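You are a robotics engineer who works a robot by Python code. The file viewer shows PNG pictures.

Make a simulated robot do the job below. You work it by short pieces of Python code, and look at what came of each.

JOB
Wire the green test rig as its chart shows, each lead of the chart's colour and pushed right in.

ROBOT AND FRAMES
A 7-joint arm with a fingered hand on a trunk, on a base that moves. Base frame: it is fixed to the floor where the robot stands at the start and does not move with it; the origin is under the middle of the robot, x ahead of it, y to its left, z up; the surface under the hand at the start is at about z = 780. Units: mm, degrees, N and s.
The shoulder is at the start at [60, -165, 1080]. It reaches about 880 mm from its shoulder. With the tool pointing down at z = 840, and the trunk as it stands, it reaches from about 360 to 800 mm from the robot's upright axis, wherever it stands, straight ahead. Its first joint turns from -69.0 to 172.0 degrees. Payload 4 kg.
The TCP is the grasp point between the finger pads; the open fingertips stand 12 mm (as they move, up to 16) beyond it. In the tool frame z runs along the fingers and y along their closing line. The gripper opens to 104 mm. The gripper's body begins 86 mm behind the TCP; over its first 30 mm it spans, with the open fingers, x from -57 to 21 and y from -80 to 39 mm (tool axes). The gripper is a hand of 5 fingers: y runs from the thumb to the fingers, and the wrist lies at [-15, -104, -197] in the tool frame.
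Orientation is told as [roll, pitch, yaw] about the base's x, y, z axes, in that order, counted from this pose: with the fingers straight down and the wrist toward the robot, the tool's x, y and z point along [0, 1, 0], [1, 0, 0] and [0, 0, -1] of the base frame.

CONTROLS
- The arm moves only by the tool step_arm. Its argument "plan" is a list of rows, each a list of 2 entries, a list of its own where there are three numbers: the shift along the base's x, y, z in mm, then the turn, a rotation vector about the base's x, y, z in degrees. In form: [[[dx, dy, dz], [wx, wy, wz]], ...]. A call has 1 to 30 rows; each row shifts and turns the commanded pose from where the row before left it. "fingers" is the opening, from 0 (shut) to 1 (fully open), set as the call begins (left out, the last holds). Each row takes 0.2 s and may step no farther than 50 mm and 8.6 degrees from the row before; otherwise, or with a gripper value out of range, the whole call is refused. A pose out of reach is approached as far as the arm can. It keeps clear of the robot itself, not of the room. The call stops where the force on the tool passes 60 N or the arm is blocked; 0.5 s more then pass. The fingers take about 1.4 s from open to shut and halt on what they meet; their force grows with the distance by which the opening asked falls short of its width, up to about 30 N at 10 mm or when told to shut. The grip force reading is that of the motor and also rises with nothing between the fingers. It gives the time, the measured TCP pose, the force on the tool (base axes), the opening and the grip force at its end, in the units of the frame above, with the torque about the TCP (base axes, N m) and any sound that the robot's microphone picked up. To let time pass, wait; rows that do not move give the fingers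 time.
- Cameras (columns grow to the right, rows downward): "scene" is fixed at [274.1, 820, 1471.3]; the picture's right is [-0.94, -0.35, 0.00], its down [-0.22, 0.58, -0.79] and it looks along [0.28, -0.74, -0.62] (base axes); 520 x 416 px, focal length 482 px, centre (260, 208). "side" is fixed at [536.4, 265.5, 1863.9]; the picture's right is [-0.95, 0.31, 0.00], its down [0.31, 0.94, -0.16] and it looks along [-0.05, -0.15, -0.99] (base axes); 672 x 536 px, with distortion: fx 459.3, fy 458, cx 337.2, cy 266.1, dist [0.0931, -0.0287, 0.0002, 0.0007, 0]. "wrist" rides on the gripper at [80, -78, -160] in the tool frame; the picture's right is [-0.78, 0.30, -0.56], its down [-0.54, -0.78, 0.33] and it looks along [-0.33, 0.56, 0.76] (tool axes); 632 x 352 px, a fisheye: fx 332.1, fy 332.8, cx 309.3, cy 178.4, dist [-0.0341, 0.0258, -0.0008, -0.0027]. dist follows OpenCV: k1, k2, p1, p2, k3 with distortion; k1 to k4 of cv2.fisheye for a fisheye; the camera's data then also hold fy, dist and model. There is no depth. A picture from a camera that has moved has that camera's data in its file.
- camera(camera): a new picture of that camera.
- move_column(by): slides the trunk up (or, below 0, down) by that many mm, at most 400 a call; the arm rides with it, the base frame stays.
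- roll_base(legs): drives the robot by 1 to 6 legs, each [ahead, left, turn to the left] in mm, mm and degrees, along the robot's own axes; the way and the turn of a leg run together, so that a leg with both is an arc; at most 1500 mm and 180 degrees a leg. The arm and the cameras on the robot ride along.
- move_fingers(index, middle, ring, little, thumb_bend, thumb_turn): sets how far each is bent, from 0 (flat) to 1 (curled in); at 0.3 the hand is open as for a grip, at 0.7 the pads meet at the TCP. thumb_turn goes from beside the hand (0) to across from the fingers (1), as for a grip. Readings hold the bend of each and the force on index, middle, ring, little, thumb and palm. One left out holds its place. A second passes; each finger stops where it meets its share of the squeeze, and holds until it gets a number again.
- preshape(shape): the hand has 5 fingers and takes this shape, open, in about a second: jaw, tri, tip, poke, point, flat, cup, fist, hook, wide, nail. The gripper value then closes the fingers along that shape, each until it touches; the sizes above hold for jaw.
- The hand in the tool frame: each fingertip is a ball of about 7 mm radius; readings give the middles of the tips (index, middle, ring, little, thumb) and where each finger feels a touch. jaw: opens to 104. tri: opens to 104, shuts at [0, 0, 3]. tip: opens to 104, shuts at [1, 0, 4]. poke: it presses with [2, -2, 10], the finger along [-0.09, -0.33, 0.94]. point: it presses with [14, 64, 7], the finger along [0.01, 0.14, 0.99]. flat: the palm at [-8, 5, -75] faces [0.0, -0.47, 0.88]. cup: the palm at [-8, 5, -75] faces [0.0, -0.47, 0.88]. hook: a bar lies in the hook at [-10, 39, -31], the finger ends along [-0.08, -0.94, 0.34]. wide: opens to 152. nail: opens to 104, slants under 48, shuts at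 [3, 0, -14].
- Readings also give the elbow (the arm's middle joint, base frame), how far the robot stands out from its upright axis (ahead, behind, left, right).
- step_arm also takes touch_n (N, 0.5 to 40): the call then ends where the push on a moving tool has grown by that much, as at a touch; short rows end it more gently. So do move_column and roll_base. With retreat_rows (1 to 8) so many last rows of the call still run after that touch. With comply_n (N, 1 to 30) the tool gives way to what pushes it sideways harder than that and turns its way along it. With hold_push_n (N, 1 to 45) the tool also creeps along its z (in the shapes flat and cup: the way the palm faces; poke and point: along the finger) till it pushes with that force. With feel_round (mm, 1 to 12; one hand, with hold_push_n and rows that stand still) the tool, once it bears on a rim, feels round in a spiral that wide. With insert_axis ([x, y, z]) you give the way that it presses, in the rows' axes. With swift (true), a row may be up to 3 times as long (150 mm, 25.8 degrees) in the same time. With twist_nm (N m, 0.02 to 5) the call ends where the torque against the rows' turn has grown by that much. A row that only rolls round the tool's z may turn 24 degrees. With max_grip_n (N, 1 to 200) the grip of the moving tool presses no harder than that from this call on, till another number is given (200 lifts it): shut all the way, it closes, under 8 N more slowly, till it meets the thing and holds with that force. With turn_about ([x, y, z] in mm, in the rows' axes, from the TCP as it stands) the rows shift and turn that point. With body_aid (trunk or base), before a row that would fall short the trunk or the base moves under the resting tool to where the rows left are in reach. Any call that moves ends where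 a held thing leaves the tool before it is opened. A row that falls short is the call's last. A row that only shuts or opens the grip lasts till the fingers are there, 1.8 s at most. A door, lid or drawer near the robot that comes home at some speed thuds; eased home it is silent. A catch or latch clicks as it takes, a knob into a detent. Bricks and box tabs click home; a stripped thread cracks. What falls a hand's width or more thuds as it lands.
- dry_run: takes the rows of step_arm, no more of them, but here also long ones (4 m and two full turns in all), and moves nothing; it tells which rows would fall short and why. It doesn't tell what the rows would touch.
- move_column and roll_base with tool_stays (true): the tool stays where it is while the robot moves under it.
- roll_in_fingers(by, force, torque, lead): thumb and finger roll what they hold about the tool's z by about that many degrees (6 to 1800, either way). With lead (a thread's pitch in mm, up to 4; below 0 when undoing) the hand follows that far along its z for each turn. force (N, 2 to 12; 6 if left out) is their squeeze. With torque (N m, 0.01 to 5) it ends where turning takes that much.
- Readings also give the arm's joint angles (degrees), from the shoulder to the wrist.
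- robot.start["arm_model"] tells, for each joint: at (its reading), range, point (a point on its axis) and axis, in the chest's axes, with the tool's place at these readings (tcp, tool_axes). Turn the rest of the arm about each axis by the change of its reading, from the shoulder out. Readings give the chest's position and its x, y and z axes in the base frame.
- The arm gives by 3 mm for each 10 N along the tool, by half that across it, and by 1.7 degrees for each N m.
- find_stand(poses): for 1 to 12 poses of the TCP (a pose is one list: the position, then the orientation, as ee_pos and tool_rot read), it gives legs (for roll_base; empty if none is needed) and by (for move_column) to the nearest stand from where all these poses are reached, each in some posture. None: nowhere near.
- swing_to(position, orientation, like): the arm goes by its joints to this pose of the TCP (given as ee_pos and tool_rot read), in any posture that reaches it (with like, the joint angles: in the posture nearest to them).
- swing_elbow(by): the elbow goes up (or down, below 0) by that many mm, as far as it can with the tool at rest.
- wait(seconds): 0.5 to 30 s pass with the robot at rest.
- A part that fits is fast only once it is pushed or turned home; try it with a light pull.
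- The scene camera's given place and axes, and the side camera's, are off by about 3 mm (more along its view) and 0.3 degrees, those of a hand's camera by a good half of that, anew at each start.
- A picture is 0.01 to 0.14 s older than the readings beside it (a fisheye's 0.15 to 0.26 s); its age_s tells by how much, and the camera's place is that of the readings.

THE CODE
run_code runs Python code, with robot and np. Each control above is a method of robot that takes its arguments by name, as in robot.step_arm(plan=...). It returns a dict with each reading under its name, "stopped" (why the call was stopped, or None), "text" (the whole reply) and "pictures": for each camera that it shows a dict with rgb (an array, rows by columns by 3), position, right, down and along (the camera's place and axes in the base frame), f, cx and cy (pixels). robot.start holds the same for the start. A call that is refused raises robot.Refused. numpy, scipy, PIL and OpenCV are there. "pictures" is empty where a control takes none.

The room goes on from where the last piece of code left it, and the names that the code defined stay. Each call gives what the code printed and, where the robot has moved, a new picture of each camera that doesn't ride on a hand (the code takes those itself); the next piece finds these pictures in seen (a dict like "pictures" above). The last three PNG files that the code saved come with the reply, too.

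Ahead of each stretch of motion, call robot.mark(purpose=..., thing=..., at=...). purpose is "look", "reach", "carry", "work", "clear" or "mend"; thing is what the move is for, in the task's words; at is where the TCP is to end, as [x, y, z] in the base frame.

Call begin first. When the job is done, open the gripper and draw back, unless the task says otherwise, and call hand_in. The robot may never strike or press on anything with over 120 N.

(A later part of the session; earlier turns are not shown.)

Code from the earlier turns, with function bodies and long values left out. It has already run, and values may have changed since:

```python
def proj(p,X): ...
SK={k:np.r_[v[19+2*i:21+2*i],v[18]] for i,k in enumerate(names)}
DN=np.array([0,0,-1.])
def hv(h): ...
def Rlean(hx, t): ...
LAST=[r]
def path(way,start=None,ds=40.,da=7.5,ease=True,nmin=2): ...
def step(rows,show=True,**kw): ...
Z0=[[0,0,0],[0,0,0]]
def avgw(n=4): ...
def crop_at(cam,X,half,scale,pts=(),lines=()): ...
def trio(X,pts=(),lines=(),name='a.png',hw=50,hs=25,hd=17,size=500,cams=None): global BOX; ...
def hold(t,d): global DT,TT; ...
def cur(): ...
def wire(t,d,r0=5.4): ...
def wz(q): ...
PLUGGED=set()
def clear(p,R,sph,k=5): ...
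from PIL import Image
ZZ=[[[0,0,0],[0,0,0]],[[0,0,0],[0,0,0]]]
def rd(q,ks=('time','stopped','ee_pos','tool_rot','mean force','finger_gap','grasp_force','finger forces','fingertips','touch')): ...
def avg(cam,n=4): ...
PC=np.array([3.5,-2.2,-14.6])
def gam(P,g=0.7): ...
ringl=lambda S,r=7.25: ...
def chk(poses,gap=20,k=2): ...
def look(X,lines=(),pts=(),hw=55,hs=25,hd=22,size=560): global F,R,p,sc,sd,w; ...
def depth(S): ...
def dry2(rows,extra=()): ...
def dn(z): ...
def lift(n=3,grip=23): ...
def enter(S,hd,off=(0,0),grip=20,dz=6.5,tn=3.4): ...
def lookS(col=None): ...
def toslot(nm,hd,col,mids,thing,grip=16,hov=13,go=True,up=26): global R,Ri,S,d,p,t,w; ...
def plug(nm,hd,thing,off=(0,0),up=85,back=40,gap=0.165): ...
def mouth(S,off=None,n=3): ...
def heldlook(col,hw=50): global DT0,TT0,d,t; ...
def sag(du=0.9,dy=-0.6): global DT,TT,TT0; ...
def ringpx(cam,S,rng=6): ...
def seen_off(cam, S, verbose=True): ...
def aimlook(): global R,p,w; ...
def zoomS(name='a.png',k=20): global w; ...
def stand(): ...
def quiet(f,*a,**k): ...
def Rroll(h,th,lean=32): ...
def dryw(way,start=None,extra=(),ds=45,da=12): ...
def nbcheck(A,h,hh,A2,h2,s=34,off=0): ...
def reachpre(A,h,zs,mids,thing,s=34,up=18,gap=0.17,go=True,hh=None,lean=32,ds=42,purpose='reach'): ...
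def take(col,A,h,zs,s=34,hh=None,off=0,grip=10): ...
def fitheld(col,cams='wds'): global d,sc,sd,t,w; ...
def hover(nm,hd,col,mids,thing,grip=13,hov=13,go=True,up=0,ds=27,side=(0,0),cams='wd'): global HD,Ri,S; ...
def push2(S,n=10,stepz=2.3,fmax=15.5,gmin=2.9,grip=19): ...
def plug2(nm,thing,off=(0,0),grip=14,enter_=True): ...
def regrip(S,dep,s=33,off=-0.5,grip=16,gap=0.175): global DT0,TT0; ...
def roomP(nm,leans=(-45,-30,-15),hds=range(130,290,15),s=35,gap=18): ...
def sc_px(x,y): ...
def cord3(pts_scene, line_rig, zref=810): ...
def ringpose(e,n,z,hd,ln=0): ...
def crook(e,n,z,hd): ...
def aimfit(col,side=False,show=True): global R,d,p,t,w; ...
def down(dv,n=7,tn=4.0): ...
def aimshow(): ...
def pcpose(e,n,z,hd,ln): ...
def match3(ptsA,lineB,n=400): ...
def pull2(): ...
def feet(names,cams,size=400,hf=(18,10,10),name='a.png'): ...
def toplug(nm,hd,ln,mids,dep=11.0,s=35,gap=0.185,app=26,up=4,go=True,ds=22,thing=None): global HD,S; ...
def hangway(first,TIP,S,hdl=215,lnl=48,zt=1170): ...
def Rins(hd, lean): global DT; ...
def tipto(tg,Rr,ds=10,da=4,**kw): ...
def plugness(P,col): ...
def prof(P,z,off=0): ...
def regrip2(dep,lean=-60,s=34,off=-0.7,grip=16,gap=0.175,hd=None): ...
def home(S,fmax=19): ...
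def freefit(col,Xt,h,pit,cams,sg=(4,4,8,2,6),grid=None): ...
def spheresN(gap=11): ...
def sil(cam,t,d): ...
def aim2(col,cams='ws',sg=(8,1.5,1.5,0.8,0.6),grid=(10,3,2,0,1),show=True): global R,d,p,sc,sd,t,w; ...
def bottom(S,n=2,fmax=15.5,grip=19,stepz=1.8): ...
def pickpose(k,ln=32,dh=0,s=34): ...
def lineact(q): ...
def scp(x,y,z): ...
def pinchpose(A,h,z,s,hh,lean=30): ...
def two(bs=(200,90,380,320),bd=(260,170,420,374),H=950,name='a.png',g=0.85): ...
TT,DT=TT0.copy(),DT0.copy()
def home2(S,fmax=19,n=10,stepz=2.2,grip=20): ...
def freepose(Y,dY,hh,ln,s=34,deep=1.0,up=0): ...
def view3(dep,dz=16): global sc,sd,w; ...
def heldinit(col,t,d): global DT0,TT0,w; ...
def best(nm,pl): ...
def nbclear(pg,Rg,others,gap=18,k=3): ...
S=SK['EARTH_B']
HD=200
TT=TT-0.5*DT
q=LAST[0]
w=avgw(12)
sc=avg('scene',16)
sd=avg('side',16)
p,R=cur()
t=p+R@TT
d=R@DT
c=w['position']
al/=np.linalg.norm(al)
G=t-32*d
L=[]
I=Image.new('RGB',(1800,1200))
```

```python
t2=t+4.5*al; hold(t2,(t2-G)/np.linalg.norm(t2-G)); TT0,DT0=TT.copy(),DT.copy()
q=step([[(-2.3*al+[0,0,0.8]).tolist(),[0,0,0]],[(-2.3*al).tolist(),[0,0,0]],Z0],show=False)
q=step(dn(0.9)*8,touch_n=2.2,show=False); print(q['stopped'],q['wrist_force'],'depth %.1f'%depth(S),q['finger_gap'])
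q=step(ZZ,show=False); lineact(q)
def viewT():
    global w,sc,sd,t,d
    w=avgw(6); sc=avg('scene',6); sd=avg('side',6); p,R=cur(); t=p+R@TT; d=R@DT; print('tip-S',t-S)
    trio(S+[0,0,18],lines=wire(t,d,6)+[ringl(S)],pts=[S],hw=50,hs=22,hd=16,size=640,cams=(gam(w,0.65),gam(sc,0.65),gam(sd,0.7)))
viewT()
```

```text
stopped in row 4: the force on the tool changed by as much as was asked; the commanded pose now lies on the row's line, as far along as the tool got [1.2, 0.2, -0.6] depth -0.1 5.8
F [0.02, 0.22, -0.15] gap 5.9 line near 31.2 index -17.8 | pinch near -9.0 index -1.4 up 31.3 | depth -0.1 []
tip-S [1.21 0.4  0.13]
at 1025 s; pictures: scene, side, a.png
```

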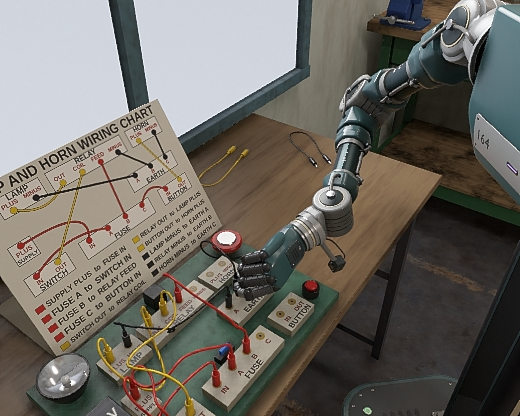

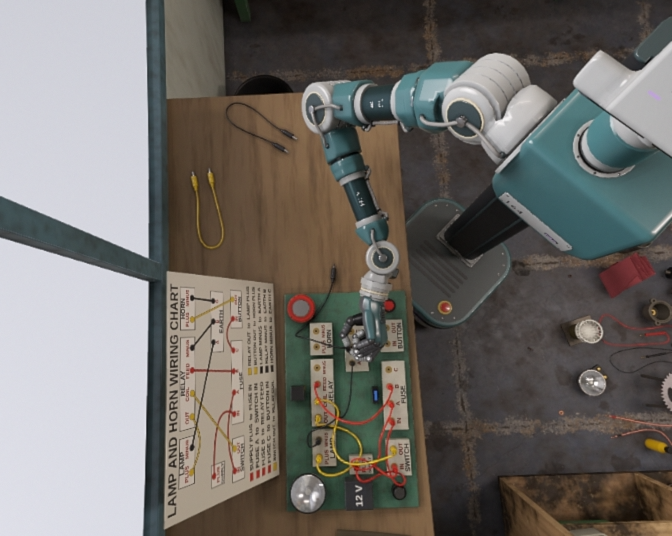

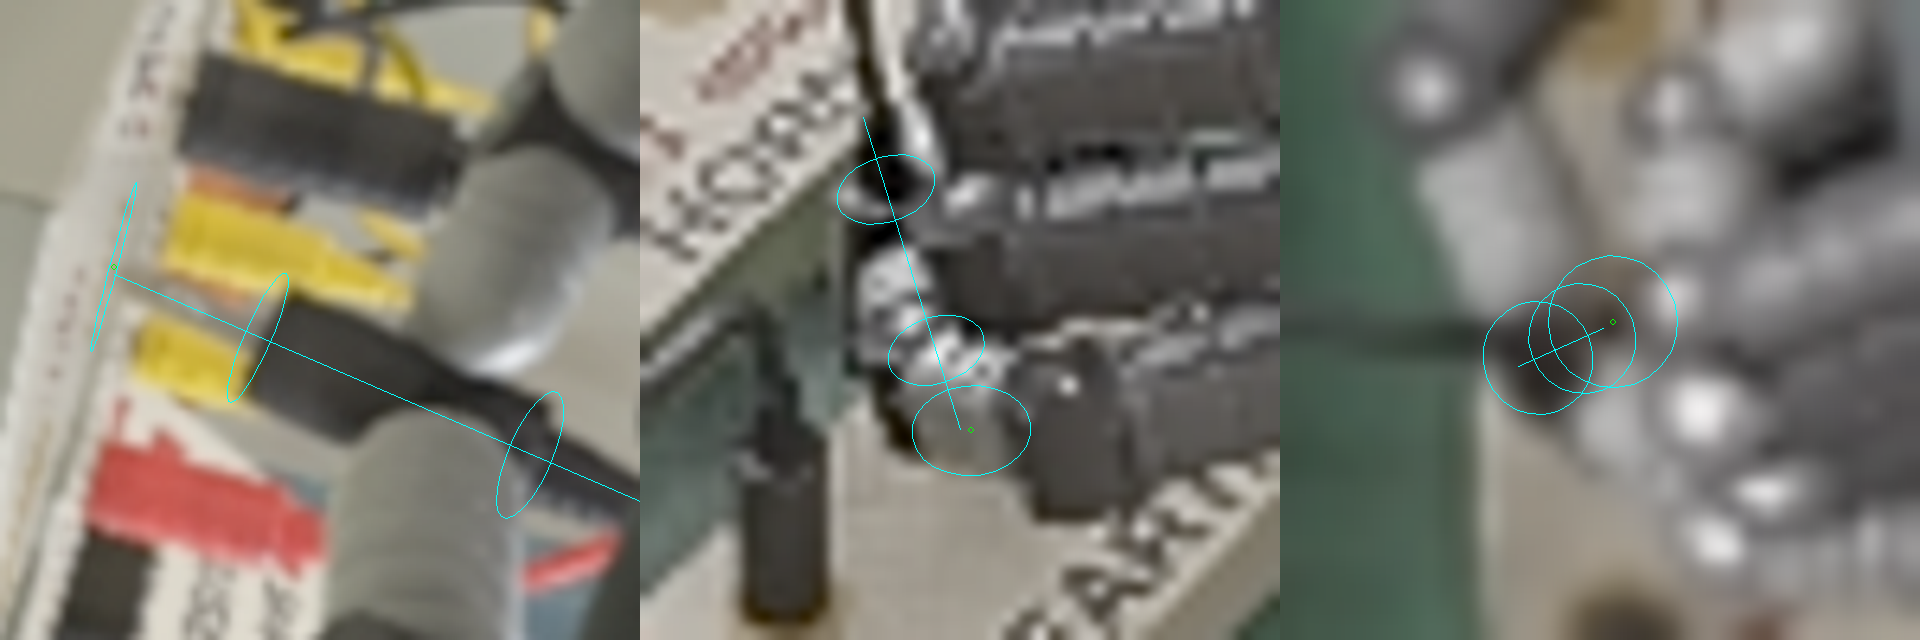

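```python
q=step([[(-1.2*al+[0,0,1.0]).tolist(),[0,0,0]],[(-1.2*al).tolist(),[0,0,0]],Z0],show=False)
for i in range(5):
    q=step(dn(1.1)+ZZ,show=False); lineact(q); p,R=cur(); print('   tip-S',p+R@TT-S,q['wrist_torque'],q['finger forces'])
    if q['mean force'][2]>1.8: break
viewT()
```

```text
F [-0.09, 0.23, 0.35] gap 5.9 line near -31.4 index 4.4 | pinch near -5.7 index -1.9 up 32.3 | depth -0.6 []
   tip-S [-1.42 -1.24  0.63] [0.02, -0.02, 0.01] [5.1, 0.0, 0.0, 0.0, 5.1, 0.0]
F [-0.25, 0.14, 0.79] gap 5.9 line near -34.7 index 7.9 | pinch near -6.1 index -3.2 up 30.6 | depth -0.1 []
   tip-S [-0.62 -1.94  0.06] [0.02, -0.01, -0.02] [5.3, 0.0, 0.0, 0.1, 5.3, 0.0]
F [0.03, 0.73, 3.54] gap 5.0 line near 13.4 index -0.9 | pinch near -8.2 index -0.5 up 28.9 | depth 0.8 []
   tip-S [-0.44 -0.03 -0.82] [-0.02, 0.1, -0.05] [11.7, 0.0, 0.0, 0.1, 11.2, 0.1]
tip-S [-0.44 -0.03 -0.82]
at 1028 s; pictures: scene, side, a.png
```

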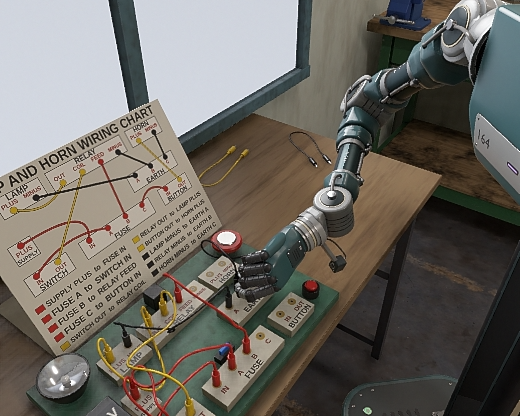

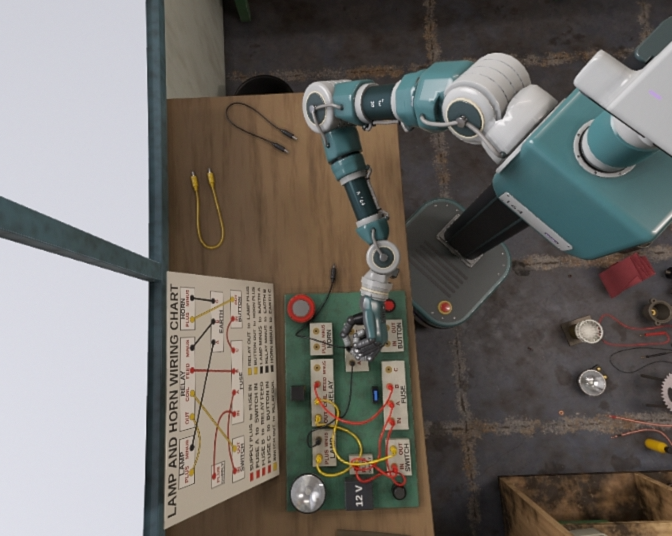

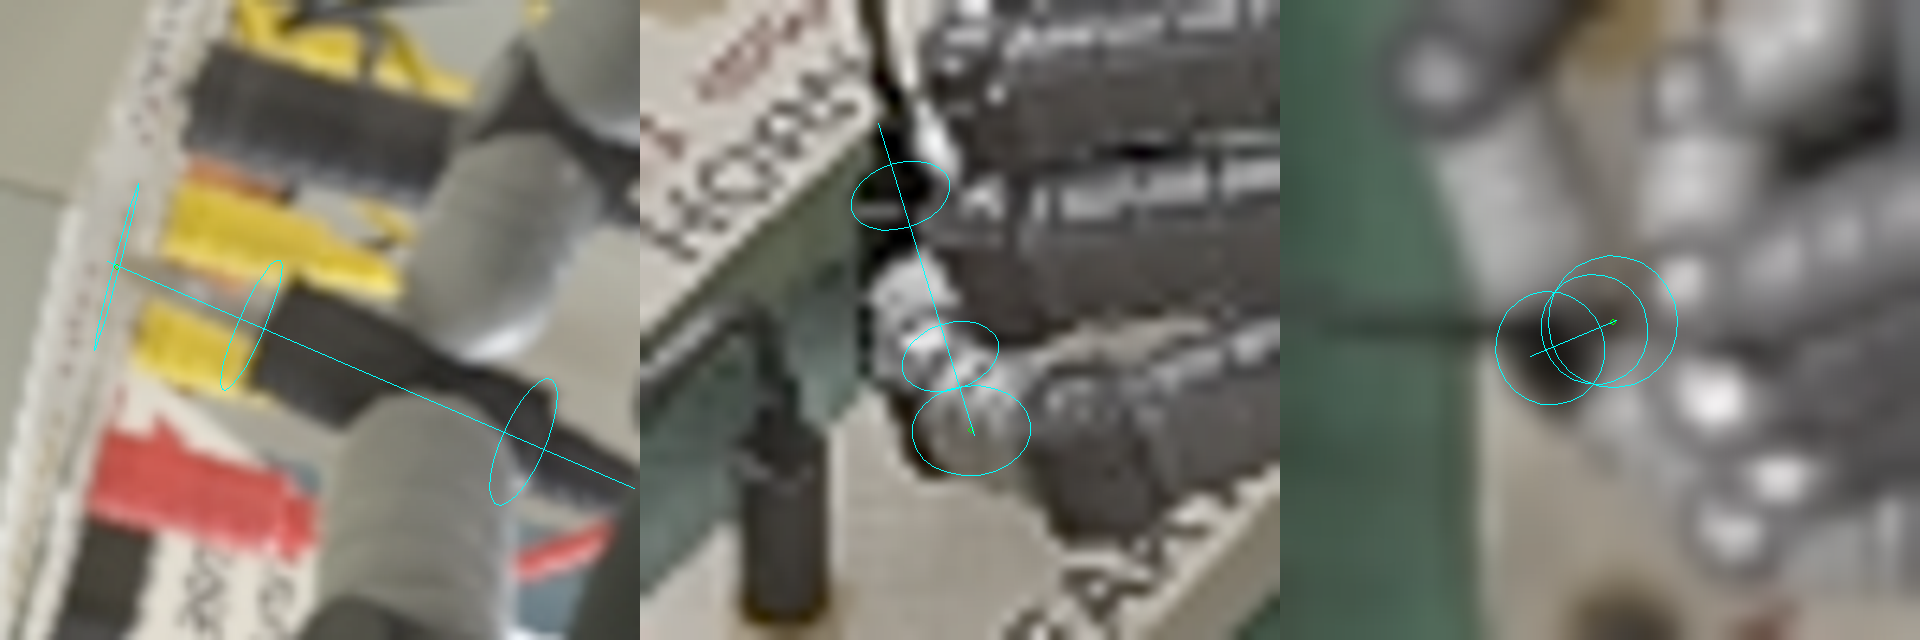

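```python
w=avgw(12); sc=avg('scene',20); sd=avg('side',16); p,R=cur(); t=p+R@TT; d=R@DT; t=t-2.0*d; G=t-30*d; L=[]
for k in (0,4,8):
    t2=t+k*al; d2=(t2-G)/np.linalg.norm(t2-G); t2=G+30*d2; dt=R.T@d2; print(k,'a %.1f b %.1f'%(np.degrees(np.arctan2(dt[2],dt[0])),np.degrees(np.arcsin(dt[1]))),t2-S); L.append([[t2,t2-13*d2],[t2-41*d2,t2-56*d2]]+wire(t2,d2,6)[1:])
I=Image.new('RGB',(1800,1300))
for i in range(3):
    im,box=crop_at(gam(w,0.5),t-22*d,42,300/42,[S],L[i]); I.paste(im.crop((0,100,600,500)),(600*i,0))
    im,box=crop_at(gam(sc,0.5),t-27*d,21,450/21,[S],L[i]); I.paste(im.crop((150,0,750,900)),(600*i,400))
I.save('a.png')
```

```text
0 a 10.4 b -3.3 [-0.   -0.05  1.13]
4 a 17.3 b -0.1 [2.91 2.69 0.77]
8 a 24.3 b 3.2 [5.9  5.38 0.95]
at 1028 s; pictures: a.png
```

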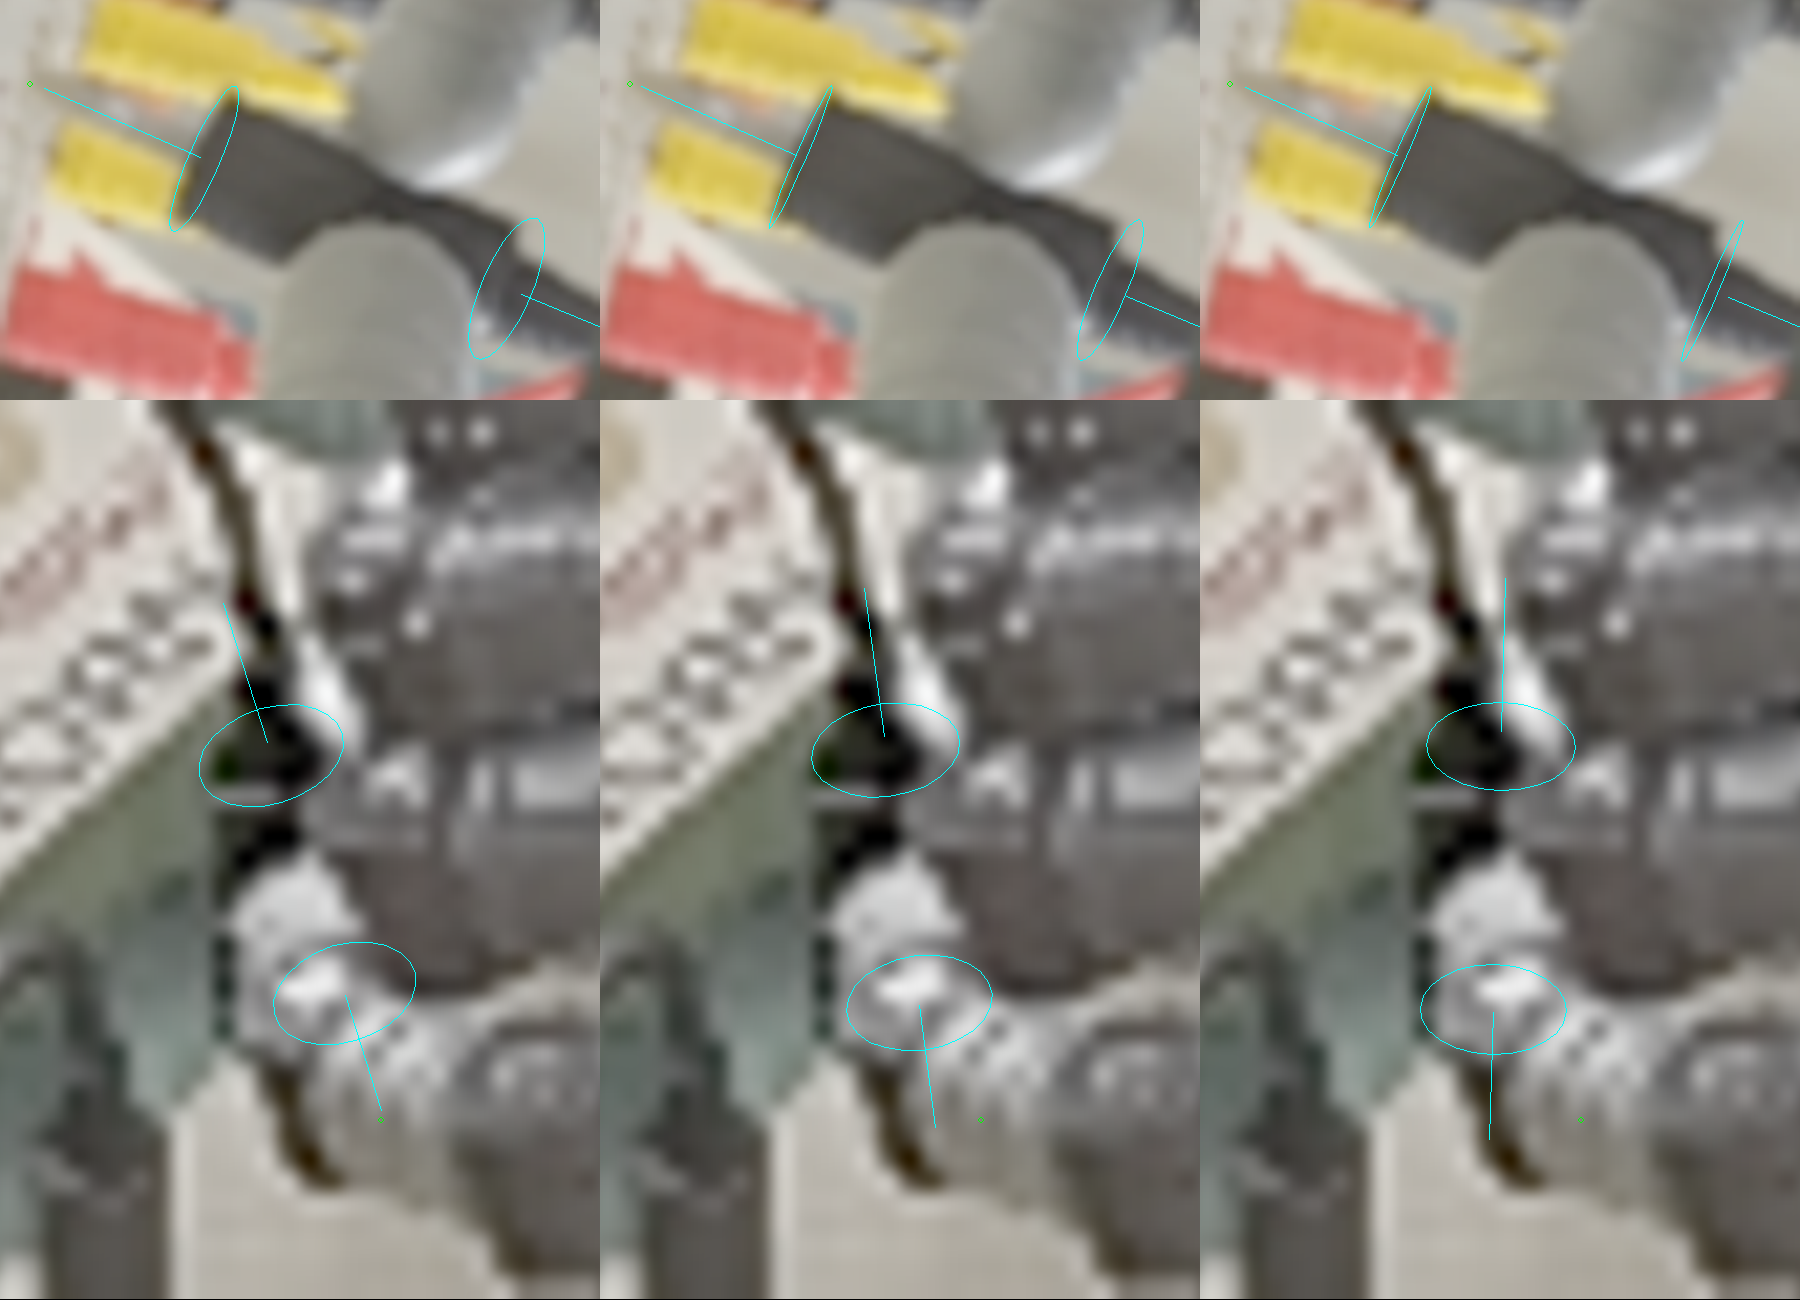

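```python
t2=t+4.2*al; d2=(t2-G)/np.linalg.norm(t2-G); hold(G+30*d2+1.0*al,d2); TT0,DT0=TT.copy(),DT.copy()
Ri=Rins(HD,-68); print(clear(S-[0,0,13.4]-Ri@TT,Ri,spheresN(7),3))
p,R=cur(); rows=path([(p+[0,0,4],R),(S+[0,0,3.0]-Ri@TT,Ri)],ds=3,da=3)[0]
q=step(rows+ZZ,show=False); lineact(q); viewT()
```

```text
[(9.1, 'ttip', 'EARTH'), (9.5, 'itip', 'EARTH'), (10.1, 'tIP', 'EARTH')]
F [0.08, 0.37, -0.01] gap 5.3 line near 41.1 index -18.0 | pinch near -0.9 index 0.0 up 30.7 | depth -1.9 []
tip-S [-0.7  -1.23  1.95]
at 1030 s; pictures: scene, side, a.png
```

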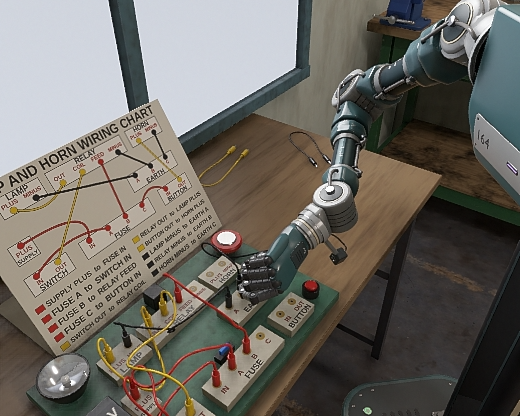

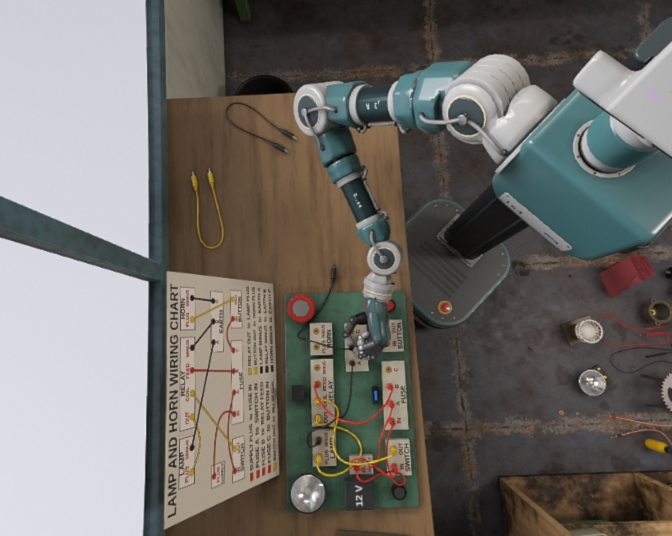

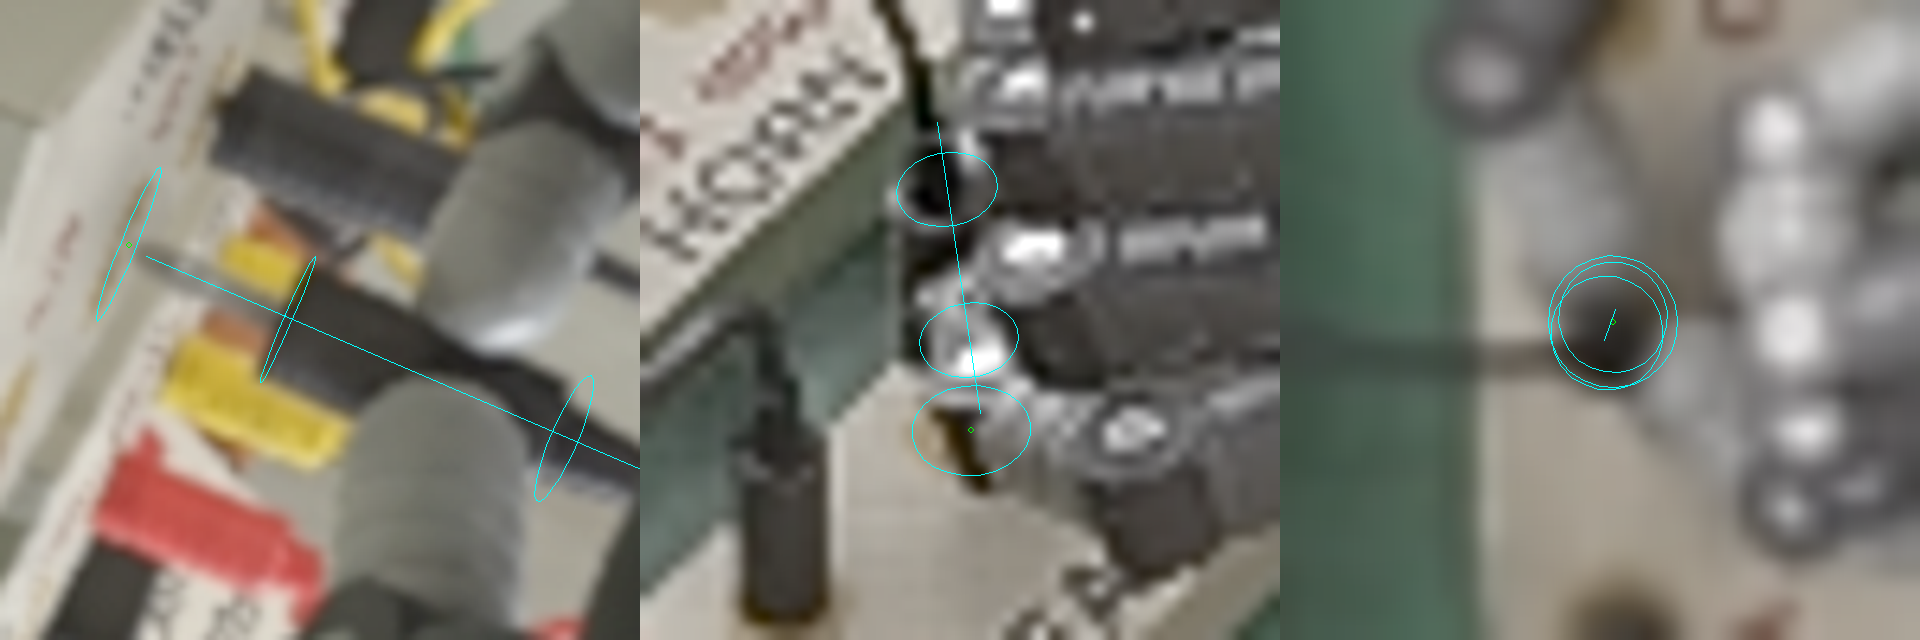

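```python
sc=avg('scene',24); g_=sc['rgb'].astype(float).mean(2)
def leftedge(t,d,ss,r=6):
    out=[]
    for s_ in ss:
        X=t-s_*d; u=proj(sc,X)[0]; v=proj(sc,X-r*np.array(sc['right']))[0]
        xs=np.arange(v[0]-4,v[0]+4,0.1); ys=v[1]+(xs-v[0])*(u[1]-v[1])/(u[0]-v[0])
        from scipy.ndimage import map_coordinates as mc
        pr=mc(g_,[ys,xs],order=3); gr=np.gradient(pr); i=gr.argmin(); out.append((s_,round((xs[i]-v[0])*r/(u[0]-v[0]),2),int(pr[max(i-12,0)]),int(pr[min(i+12,79)])))
    return out
print('held',leftedge(t,d,(14,16,18,20,23,26,29,32,35,38)))
print('A',leftedge(SK['EARTH_A']-[0,0,11],DN,(16,18,20,23,26,29,32,35,38)))
im,box=crop_at(gam(sc,0.5),t-22*d,19,450/19,[S],wire(t,d,6)[1:]); im.save('a.png')
```

```text
held [(14, np.float64(-1.93), 71, 11), (16, np.float64(-1.93), 68, 16), (18, np.float64(5.59), 130, 109), (20, np.float64(5.41), 129, 65), (23, np.float64(-1.22), 43, 39), (26, np.float64(-0.7), 46, 2), (29, np.float64(-0.35), 38, 10), (32, np.float64(-0.17), 29, 36), (35, np.float64(1.9), 68, 28), (38, np.float64(0.69), 97, -2)]
A [(16, np.float64(0.34), 152, 18), (18, np.float64(0.52), 150, 18), (20, np.float64(0.69), 153, 15), (23, np.float64(0.51), 157, 14), (26, np.float64(0.68), 86, 16), (29, np.float64(1.02), 60, 18), (32, np.float64(0.85), 68, 15), (35, np.float64(5.09), 54, 15), (38, np.float64(3.39), 40, 11)]
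at 1030 s; pictures: a.png
```

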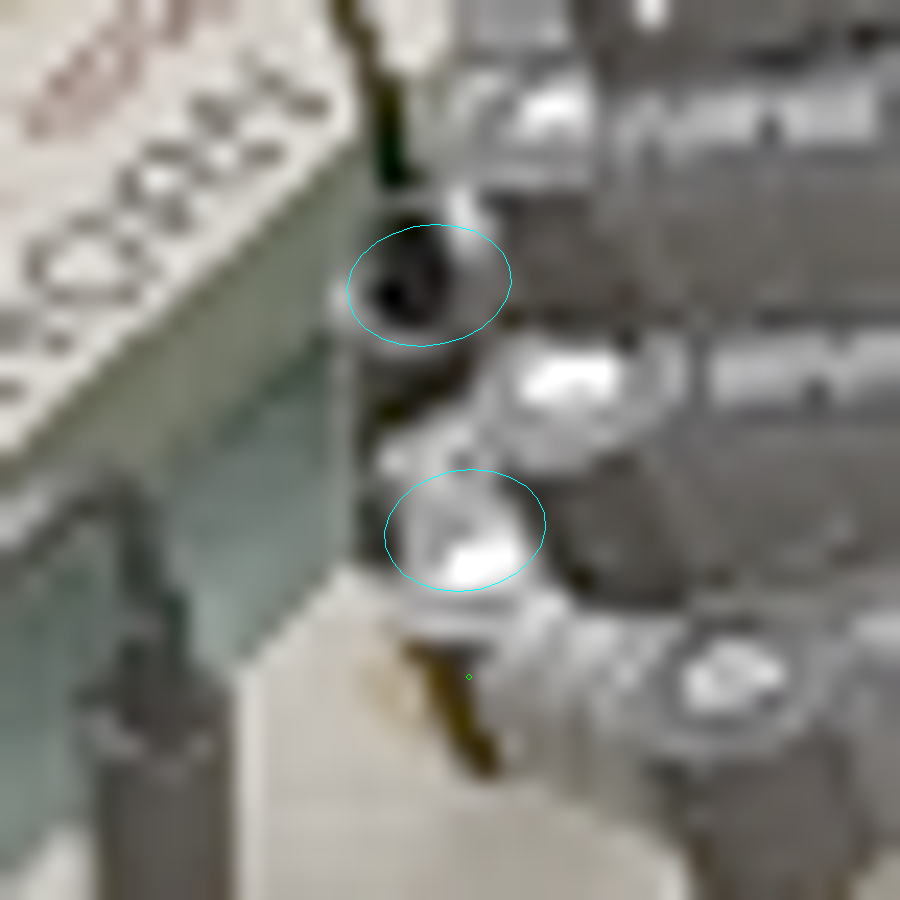

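```python
G=t-32*d+1.0*al; t2=t+3.8*al; hold(t2,(t2-G)/np.linalg.norm(t2-G)); TT0,DT0=TT.copy(),DT.copy(); print(TT,'a %.1f b %.1f'%(np.degrees(np.arctan2(DT[2],DT[0])),np.degrees(np.arcsin(DT[1]))))
q=step([[[-2.1,-1.35,0],[0,0,0]],Z0],show=False)
q=step(dn(0.9)*8,touch_n=2.6,show=False); print(q['stopped'],q['wrist_force'],'depth %.1f'%depth(S),q['finger_gap'])
q=step(ZZ,show=False); lineact(q); viewT()
```

```text
[28.85 -0.91  1.98] a 22.3 b 2.0
stopped in row 8: the force on the tool changed by as much as was asked; the commanded pose now lies on the row's line, as far along as the tool got [0.5, -0.7, -1.2] depth 3.6 4.3
F [-0.04, -0.69, -0.71] gap 4.6 line near -32.0 index 13.3 | pinch near -0.1 index 0.5 up 26.1 | depth 3.3 []
tip-S [-0.32  0.5  -3.33]
at 1033 s; pictures: scene, side, a.png
```

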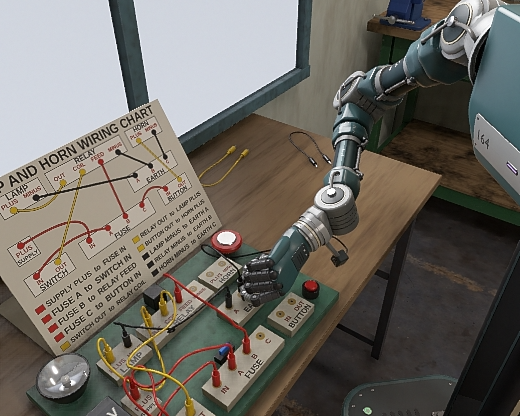

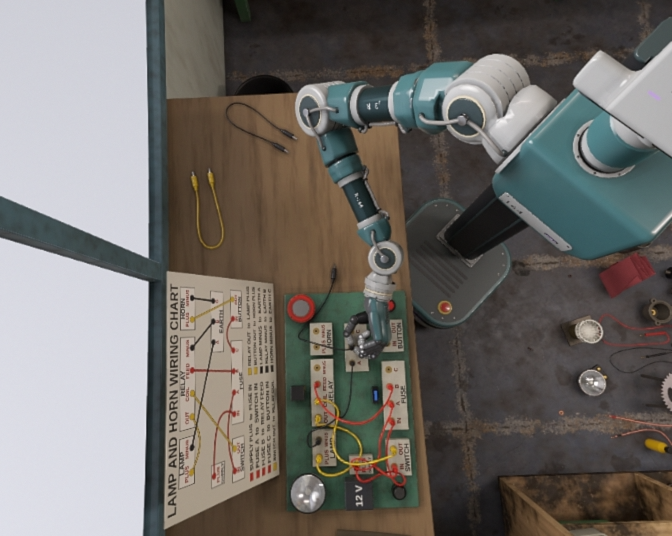

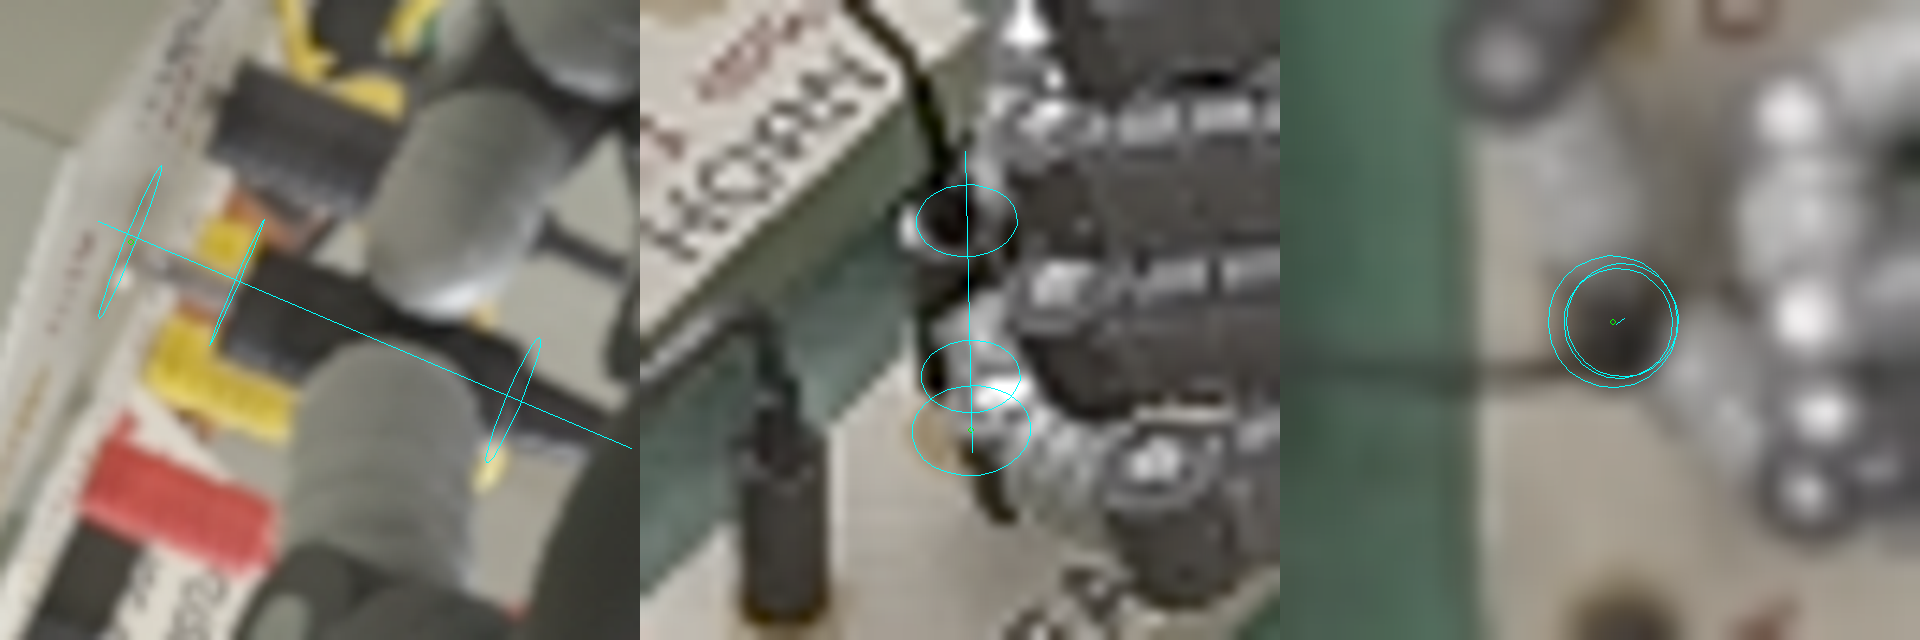

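```python
for i in range(5):
    f=np.array(LAST[0]['mean force']); c=np.clip(np.sign(f[:2])*np.maximum(np.abs(f[:2])-0.5,0)*0.4,-0.6,0.6)
    q=step([[[c[0],c[1],-1.6],[0,0,0]]]+ZZ,show=False); lineact(q)
    if q['mean force'][2]>6.0 or q['finger_gap']<3.5: break
view3(7)
```

```text
F [-0.27, 0.31, 0.58] gap 4.6 line near -18.9 index 20.2 | pinch near 0.3 index 0.1 up 25.3 | depth 3.9 []
F [-0.02, 0.19, 2.78] gap 4.6 line near -12.7 index -10.0 | pinch near -0.4 index -1.3 up 26.0 | depth 4.8 []
F [-0.49, 0.17, 3.95] gap 4.6 line near -6.7 index -5.4 | pinch near -0.8 index -1.0 up 24.2 | depth 5.8 []
F [-0.35, -0.5, 3.04] gap 4.6 line near 9.1 index -7.1 | pinch near -0.3 index -1.0 up 22.1 | depth 7.9 []
F [-0.4, 0.55, 4.5] gap 4.6 line near -3.8 index 1.6 | pinch near -0.2 index -1.0 up 22.0 | depth 8.4 []
at 1037 s; pictures: scene, side, a.png
```

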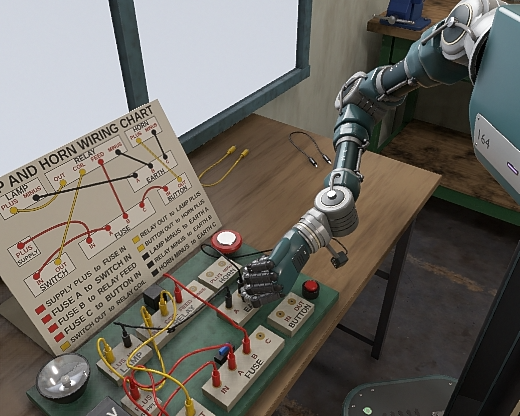

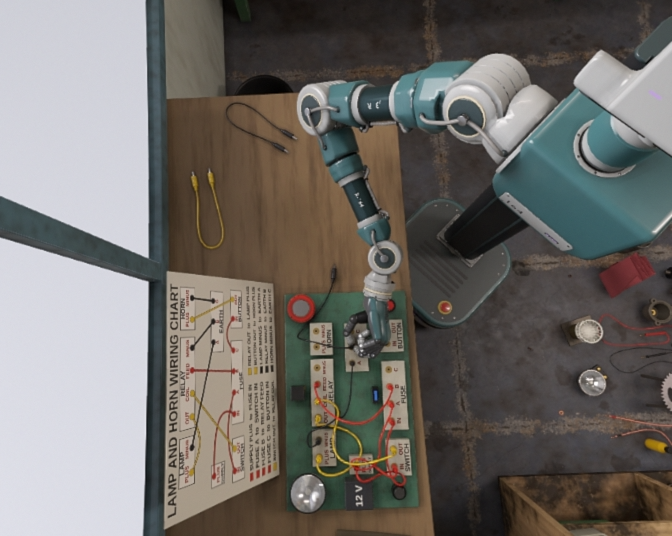

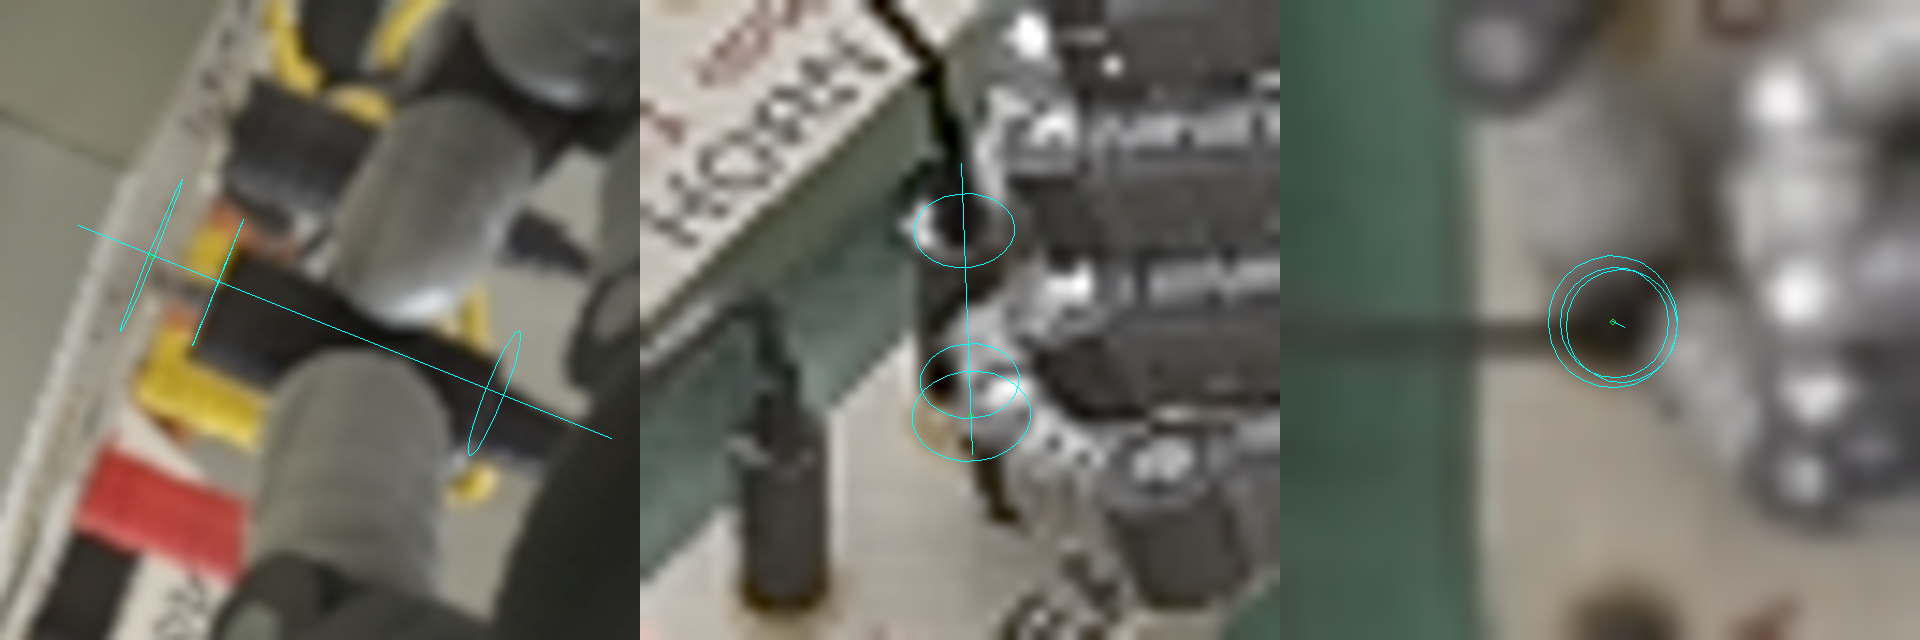

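```python
q=regrip2(7.0,lean=-60,s=34,off=-0.9); lineact(q)
r_=home2(S,n=12); print(r_)
if r_=='home': pull2()
view3(13.4,14); print(LAST[0].get('touch'))
```

```text
shift [5.4  4.38 3.98]
wrist_force [0.5, 0.1, -0.9]; finger forces [0.0, 0.0, 0.0, 0.0, 0.0, 0.1]; touch None
mean force [0.03, -0.03, 0.12]; finger_gap 6.2; grasp_force 15.7; finger forces [13.3, 0.0, 0.0, 0.0, 13.0, 0.0]; touch [[3.5, 3.1, -14.6], None, None, None, [2.2, -7.2, -15.9]]
F [0.03, -0.03, 0.12] gap 6.2 line near -17.7 index 16.5 | pinch near -0.7 index 0.1 up 28.3 | depth 7.0 []
F [0.02, 0.11, 4.62] gap 5.5 line near 4.3 index 7.2 | pinch near -1.8 index 1.4 up 28.2 | depth 7.5 []
F [0.2, 0.36, 8.52] gap 5.5 line near 1.5 index 5.6 | pinch near -1.6 index 2.2 up 26.9 | depth 8.8 []
F [0.74, 0.34, 11.38] gap 5.6 line near 3.8 index 8.3 | pinch near -1.0 index 2.7 up 25.9 | depth 9.8 []
F [0.34, 1.19, 12.17] gap 5.6 line near 0.5 index 9.5 | pinch near -1.3 index 2.7 up 25.5 | depth 10.3 []
F [0.46, 0.0, 14.3] gap 5.6 line near -2.1 index 4.4 | pinch near -1.7 index 0.6 up 24.2 | depth 11.6 []
F [-0.15, 0.69, 10.35] gap 5.5 line near 0.4 index 3.8 | pinch near -1.9 index 1.6 up 20.7 | depth 15.1 [('heard', 'snap')]
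F [0.94, 0.7, 12.83] gap 5.5 line near 1.9 index 0.0 | pinch near -1.4 index 0.7 up 20.4 | depth 15.2 []
F [1.3, 1.52, 16.36] gap 5.8 line near 1.3 index 4.4 | pinch near -0.9 index 1.3 up 19.5 | depth 16.1 []
home
pull [0.44, -0.63, -3.01] 4.0 depth 10.6 []
[[4.0, 3.6, -13.7], None, None, None, [6.4, -7.3, -15.0]]
at 1050 s; pictures: scene, side, a.png
```

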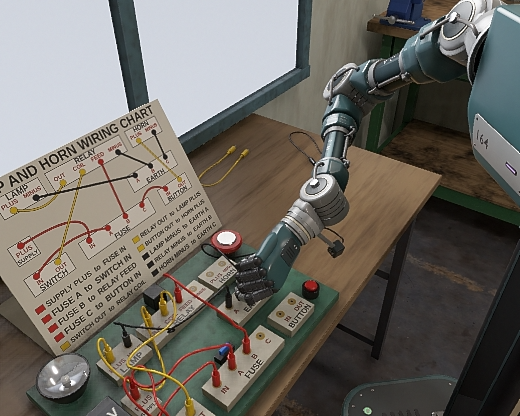

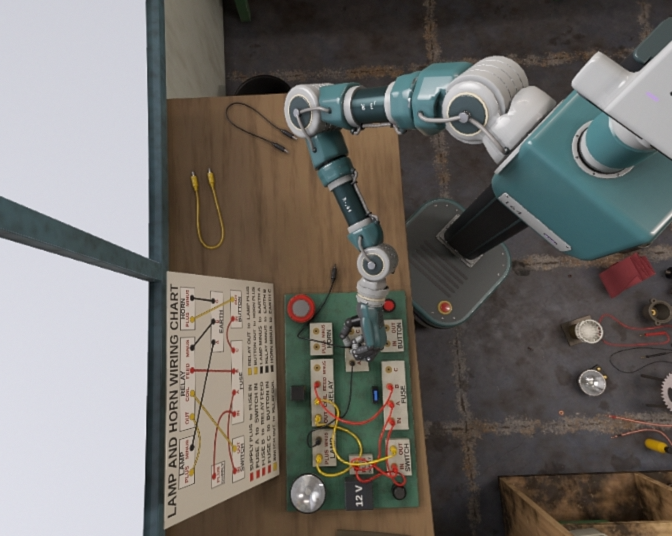

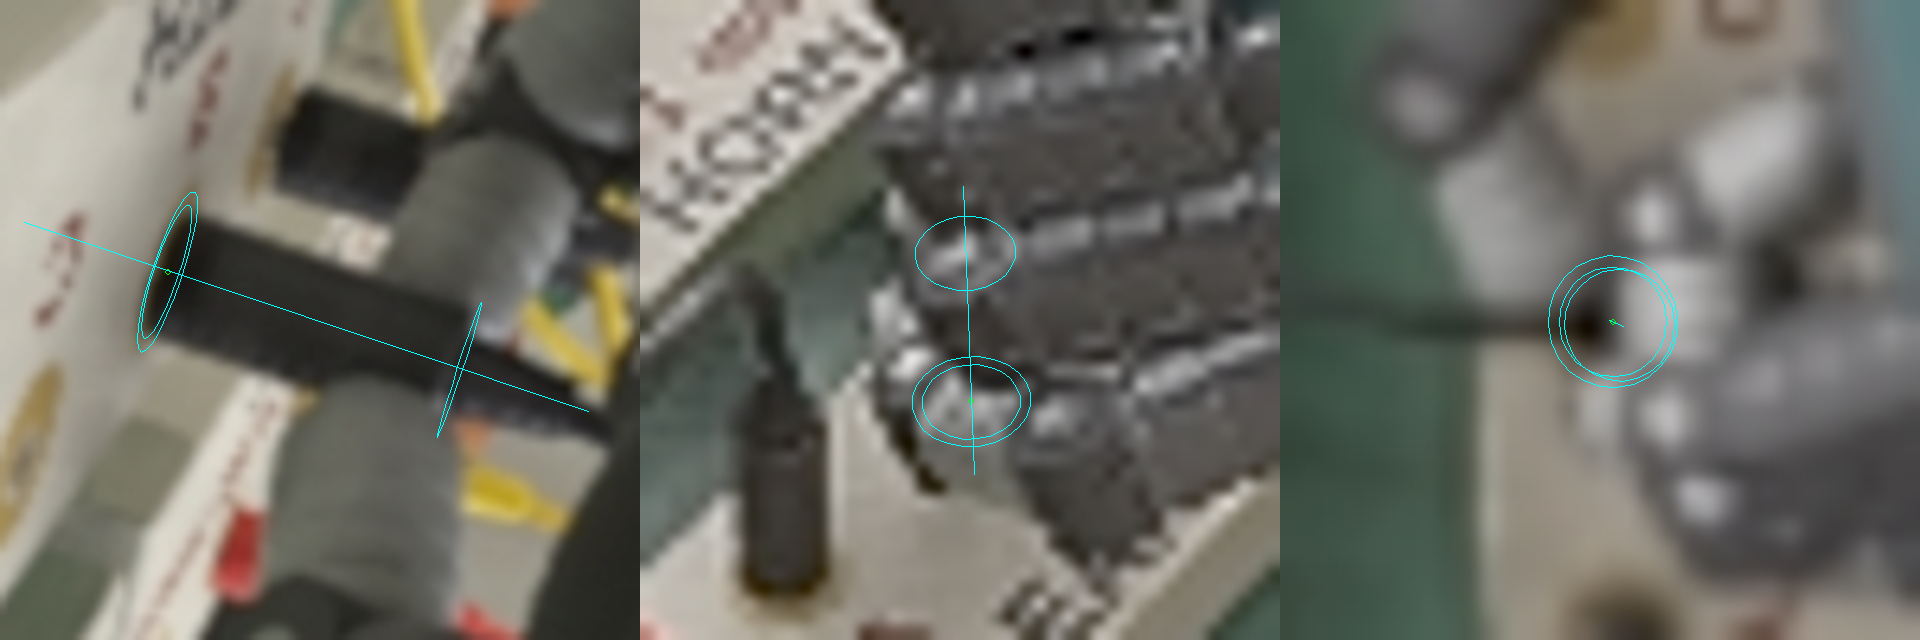

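```python
PLUGGED.add('EARTH_B'); PLUGGED.discard('EARTH_A'); p,R=cur(); hd0=HD
S=SK['EARTH_A']; HD=236; Rr=Rlean(HD,-46); G=S+[0,0,33.5-11.2]-0.9*hv(HD); pg=G-Rr@PC
way=[(p+12*hv(hd0)+[0,0,10],R),(p+18*hv(hd0)+[0,0,46],Rlean(hd0+6,-56)),(pg+[0,0,52]+10*hv(HD-25),Rlean(HD-6,-48)),(pg+[0,0,24]+3*hv(HD),Rr)]
r1,po1=path(way,ds=14,da=5); r2,po2=path([(pg,Rr)],start=po1[-1],ds=6,ease=False); chk(po1[2:]+po2,19,3); PLUGGED.add('EARTH_A'); print(len(r1),dry2(r1+r2,dn(14)))
robot.mark(purpose='mend',thing='black plug in EARTH A',at=pg.tolist())
q=step([[[0,0,-1.5],[0,0,0]],Z0],fingers=0.18,show=False)
q=step(r1+[Z0],show=False); rd(q,('stopped','wrist_force','finger forces'))
look(S+[0,0,25],hw=80,hs=34,hd=30,size=640,lines=wire(S-[0,0,11.2],DN,6))
```

```text
least clearance [((5.5, 'ttip', 'EARTH_B'), 0), ((11.0, 'ttip', 'EARTH_B'), 1), ((14.2, 'mtip', 'EARTH_B'), 17), ((17.3, 'mtip', 'EARTH_B'), 16)]
13 True
stopped None; wrist_force [0.4, 0.4, 0.1]; finger forces [0.0, 0.1, 0.0, 0.0, 0.1, 0.1]
at 1056 s; pictures: scene, side, a.png
```

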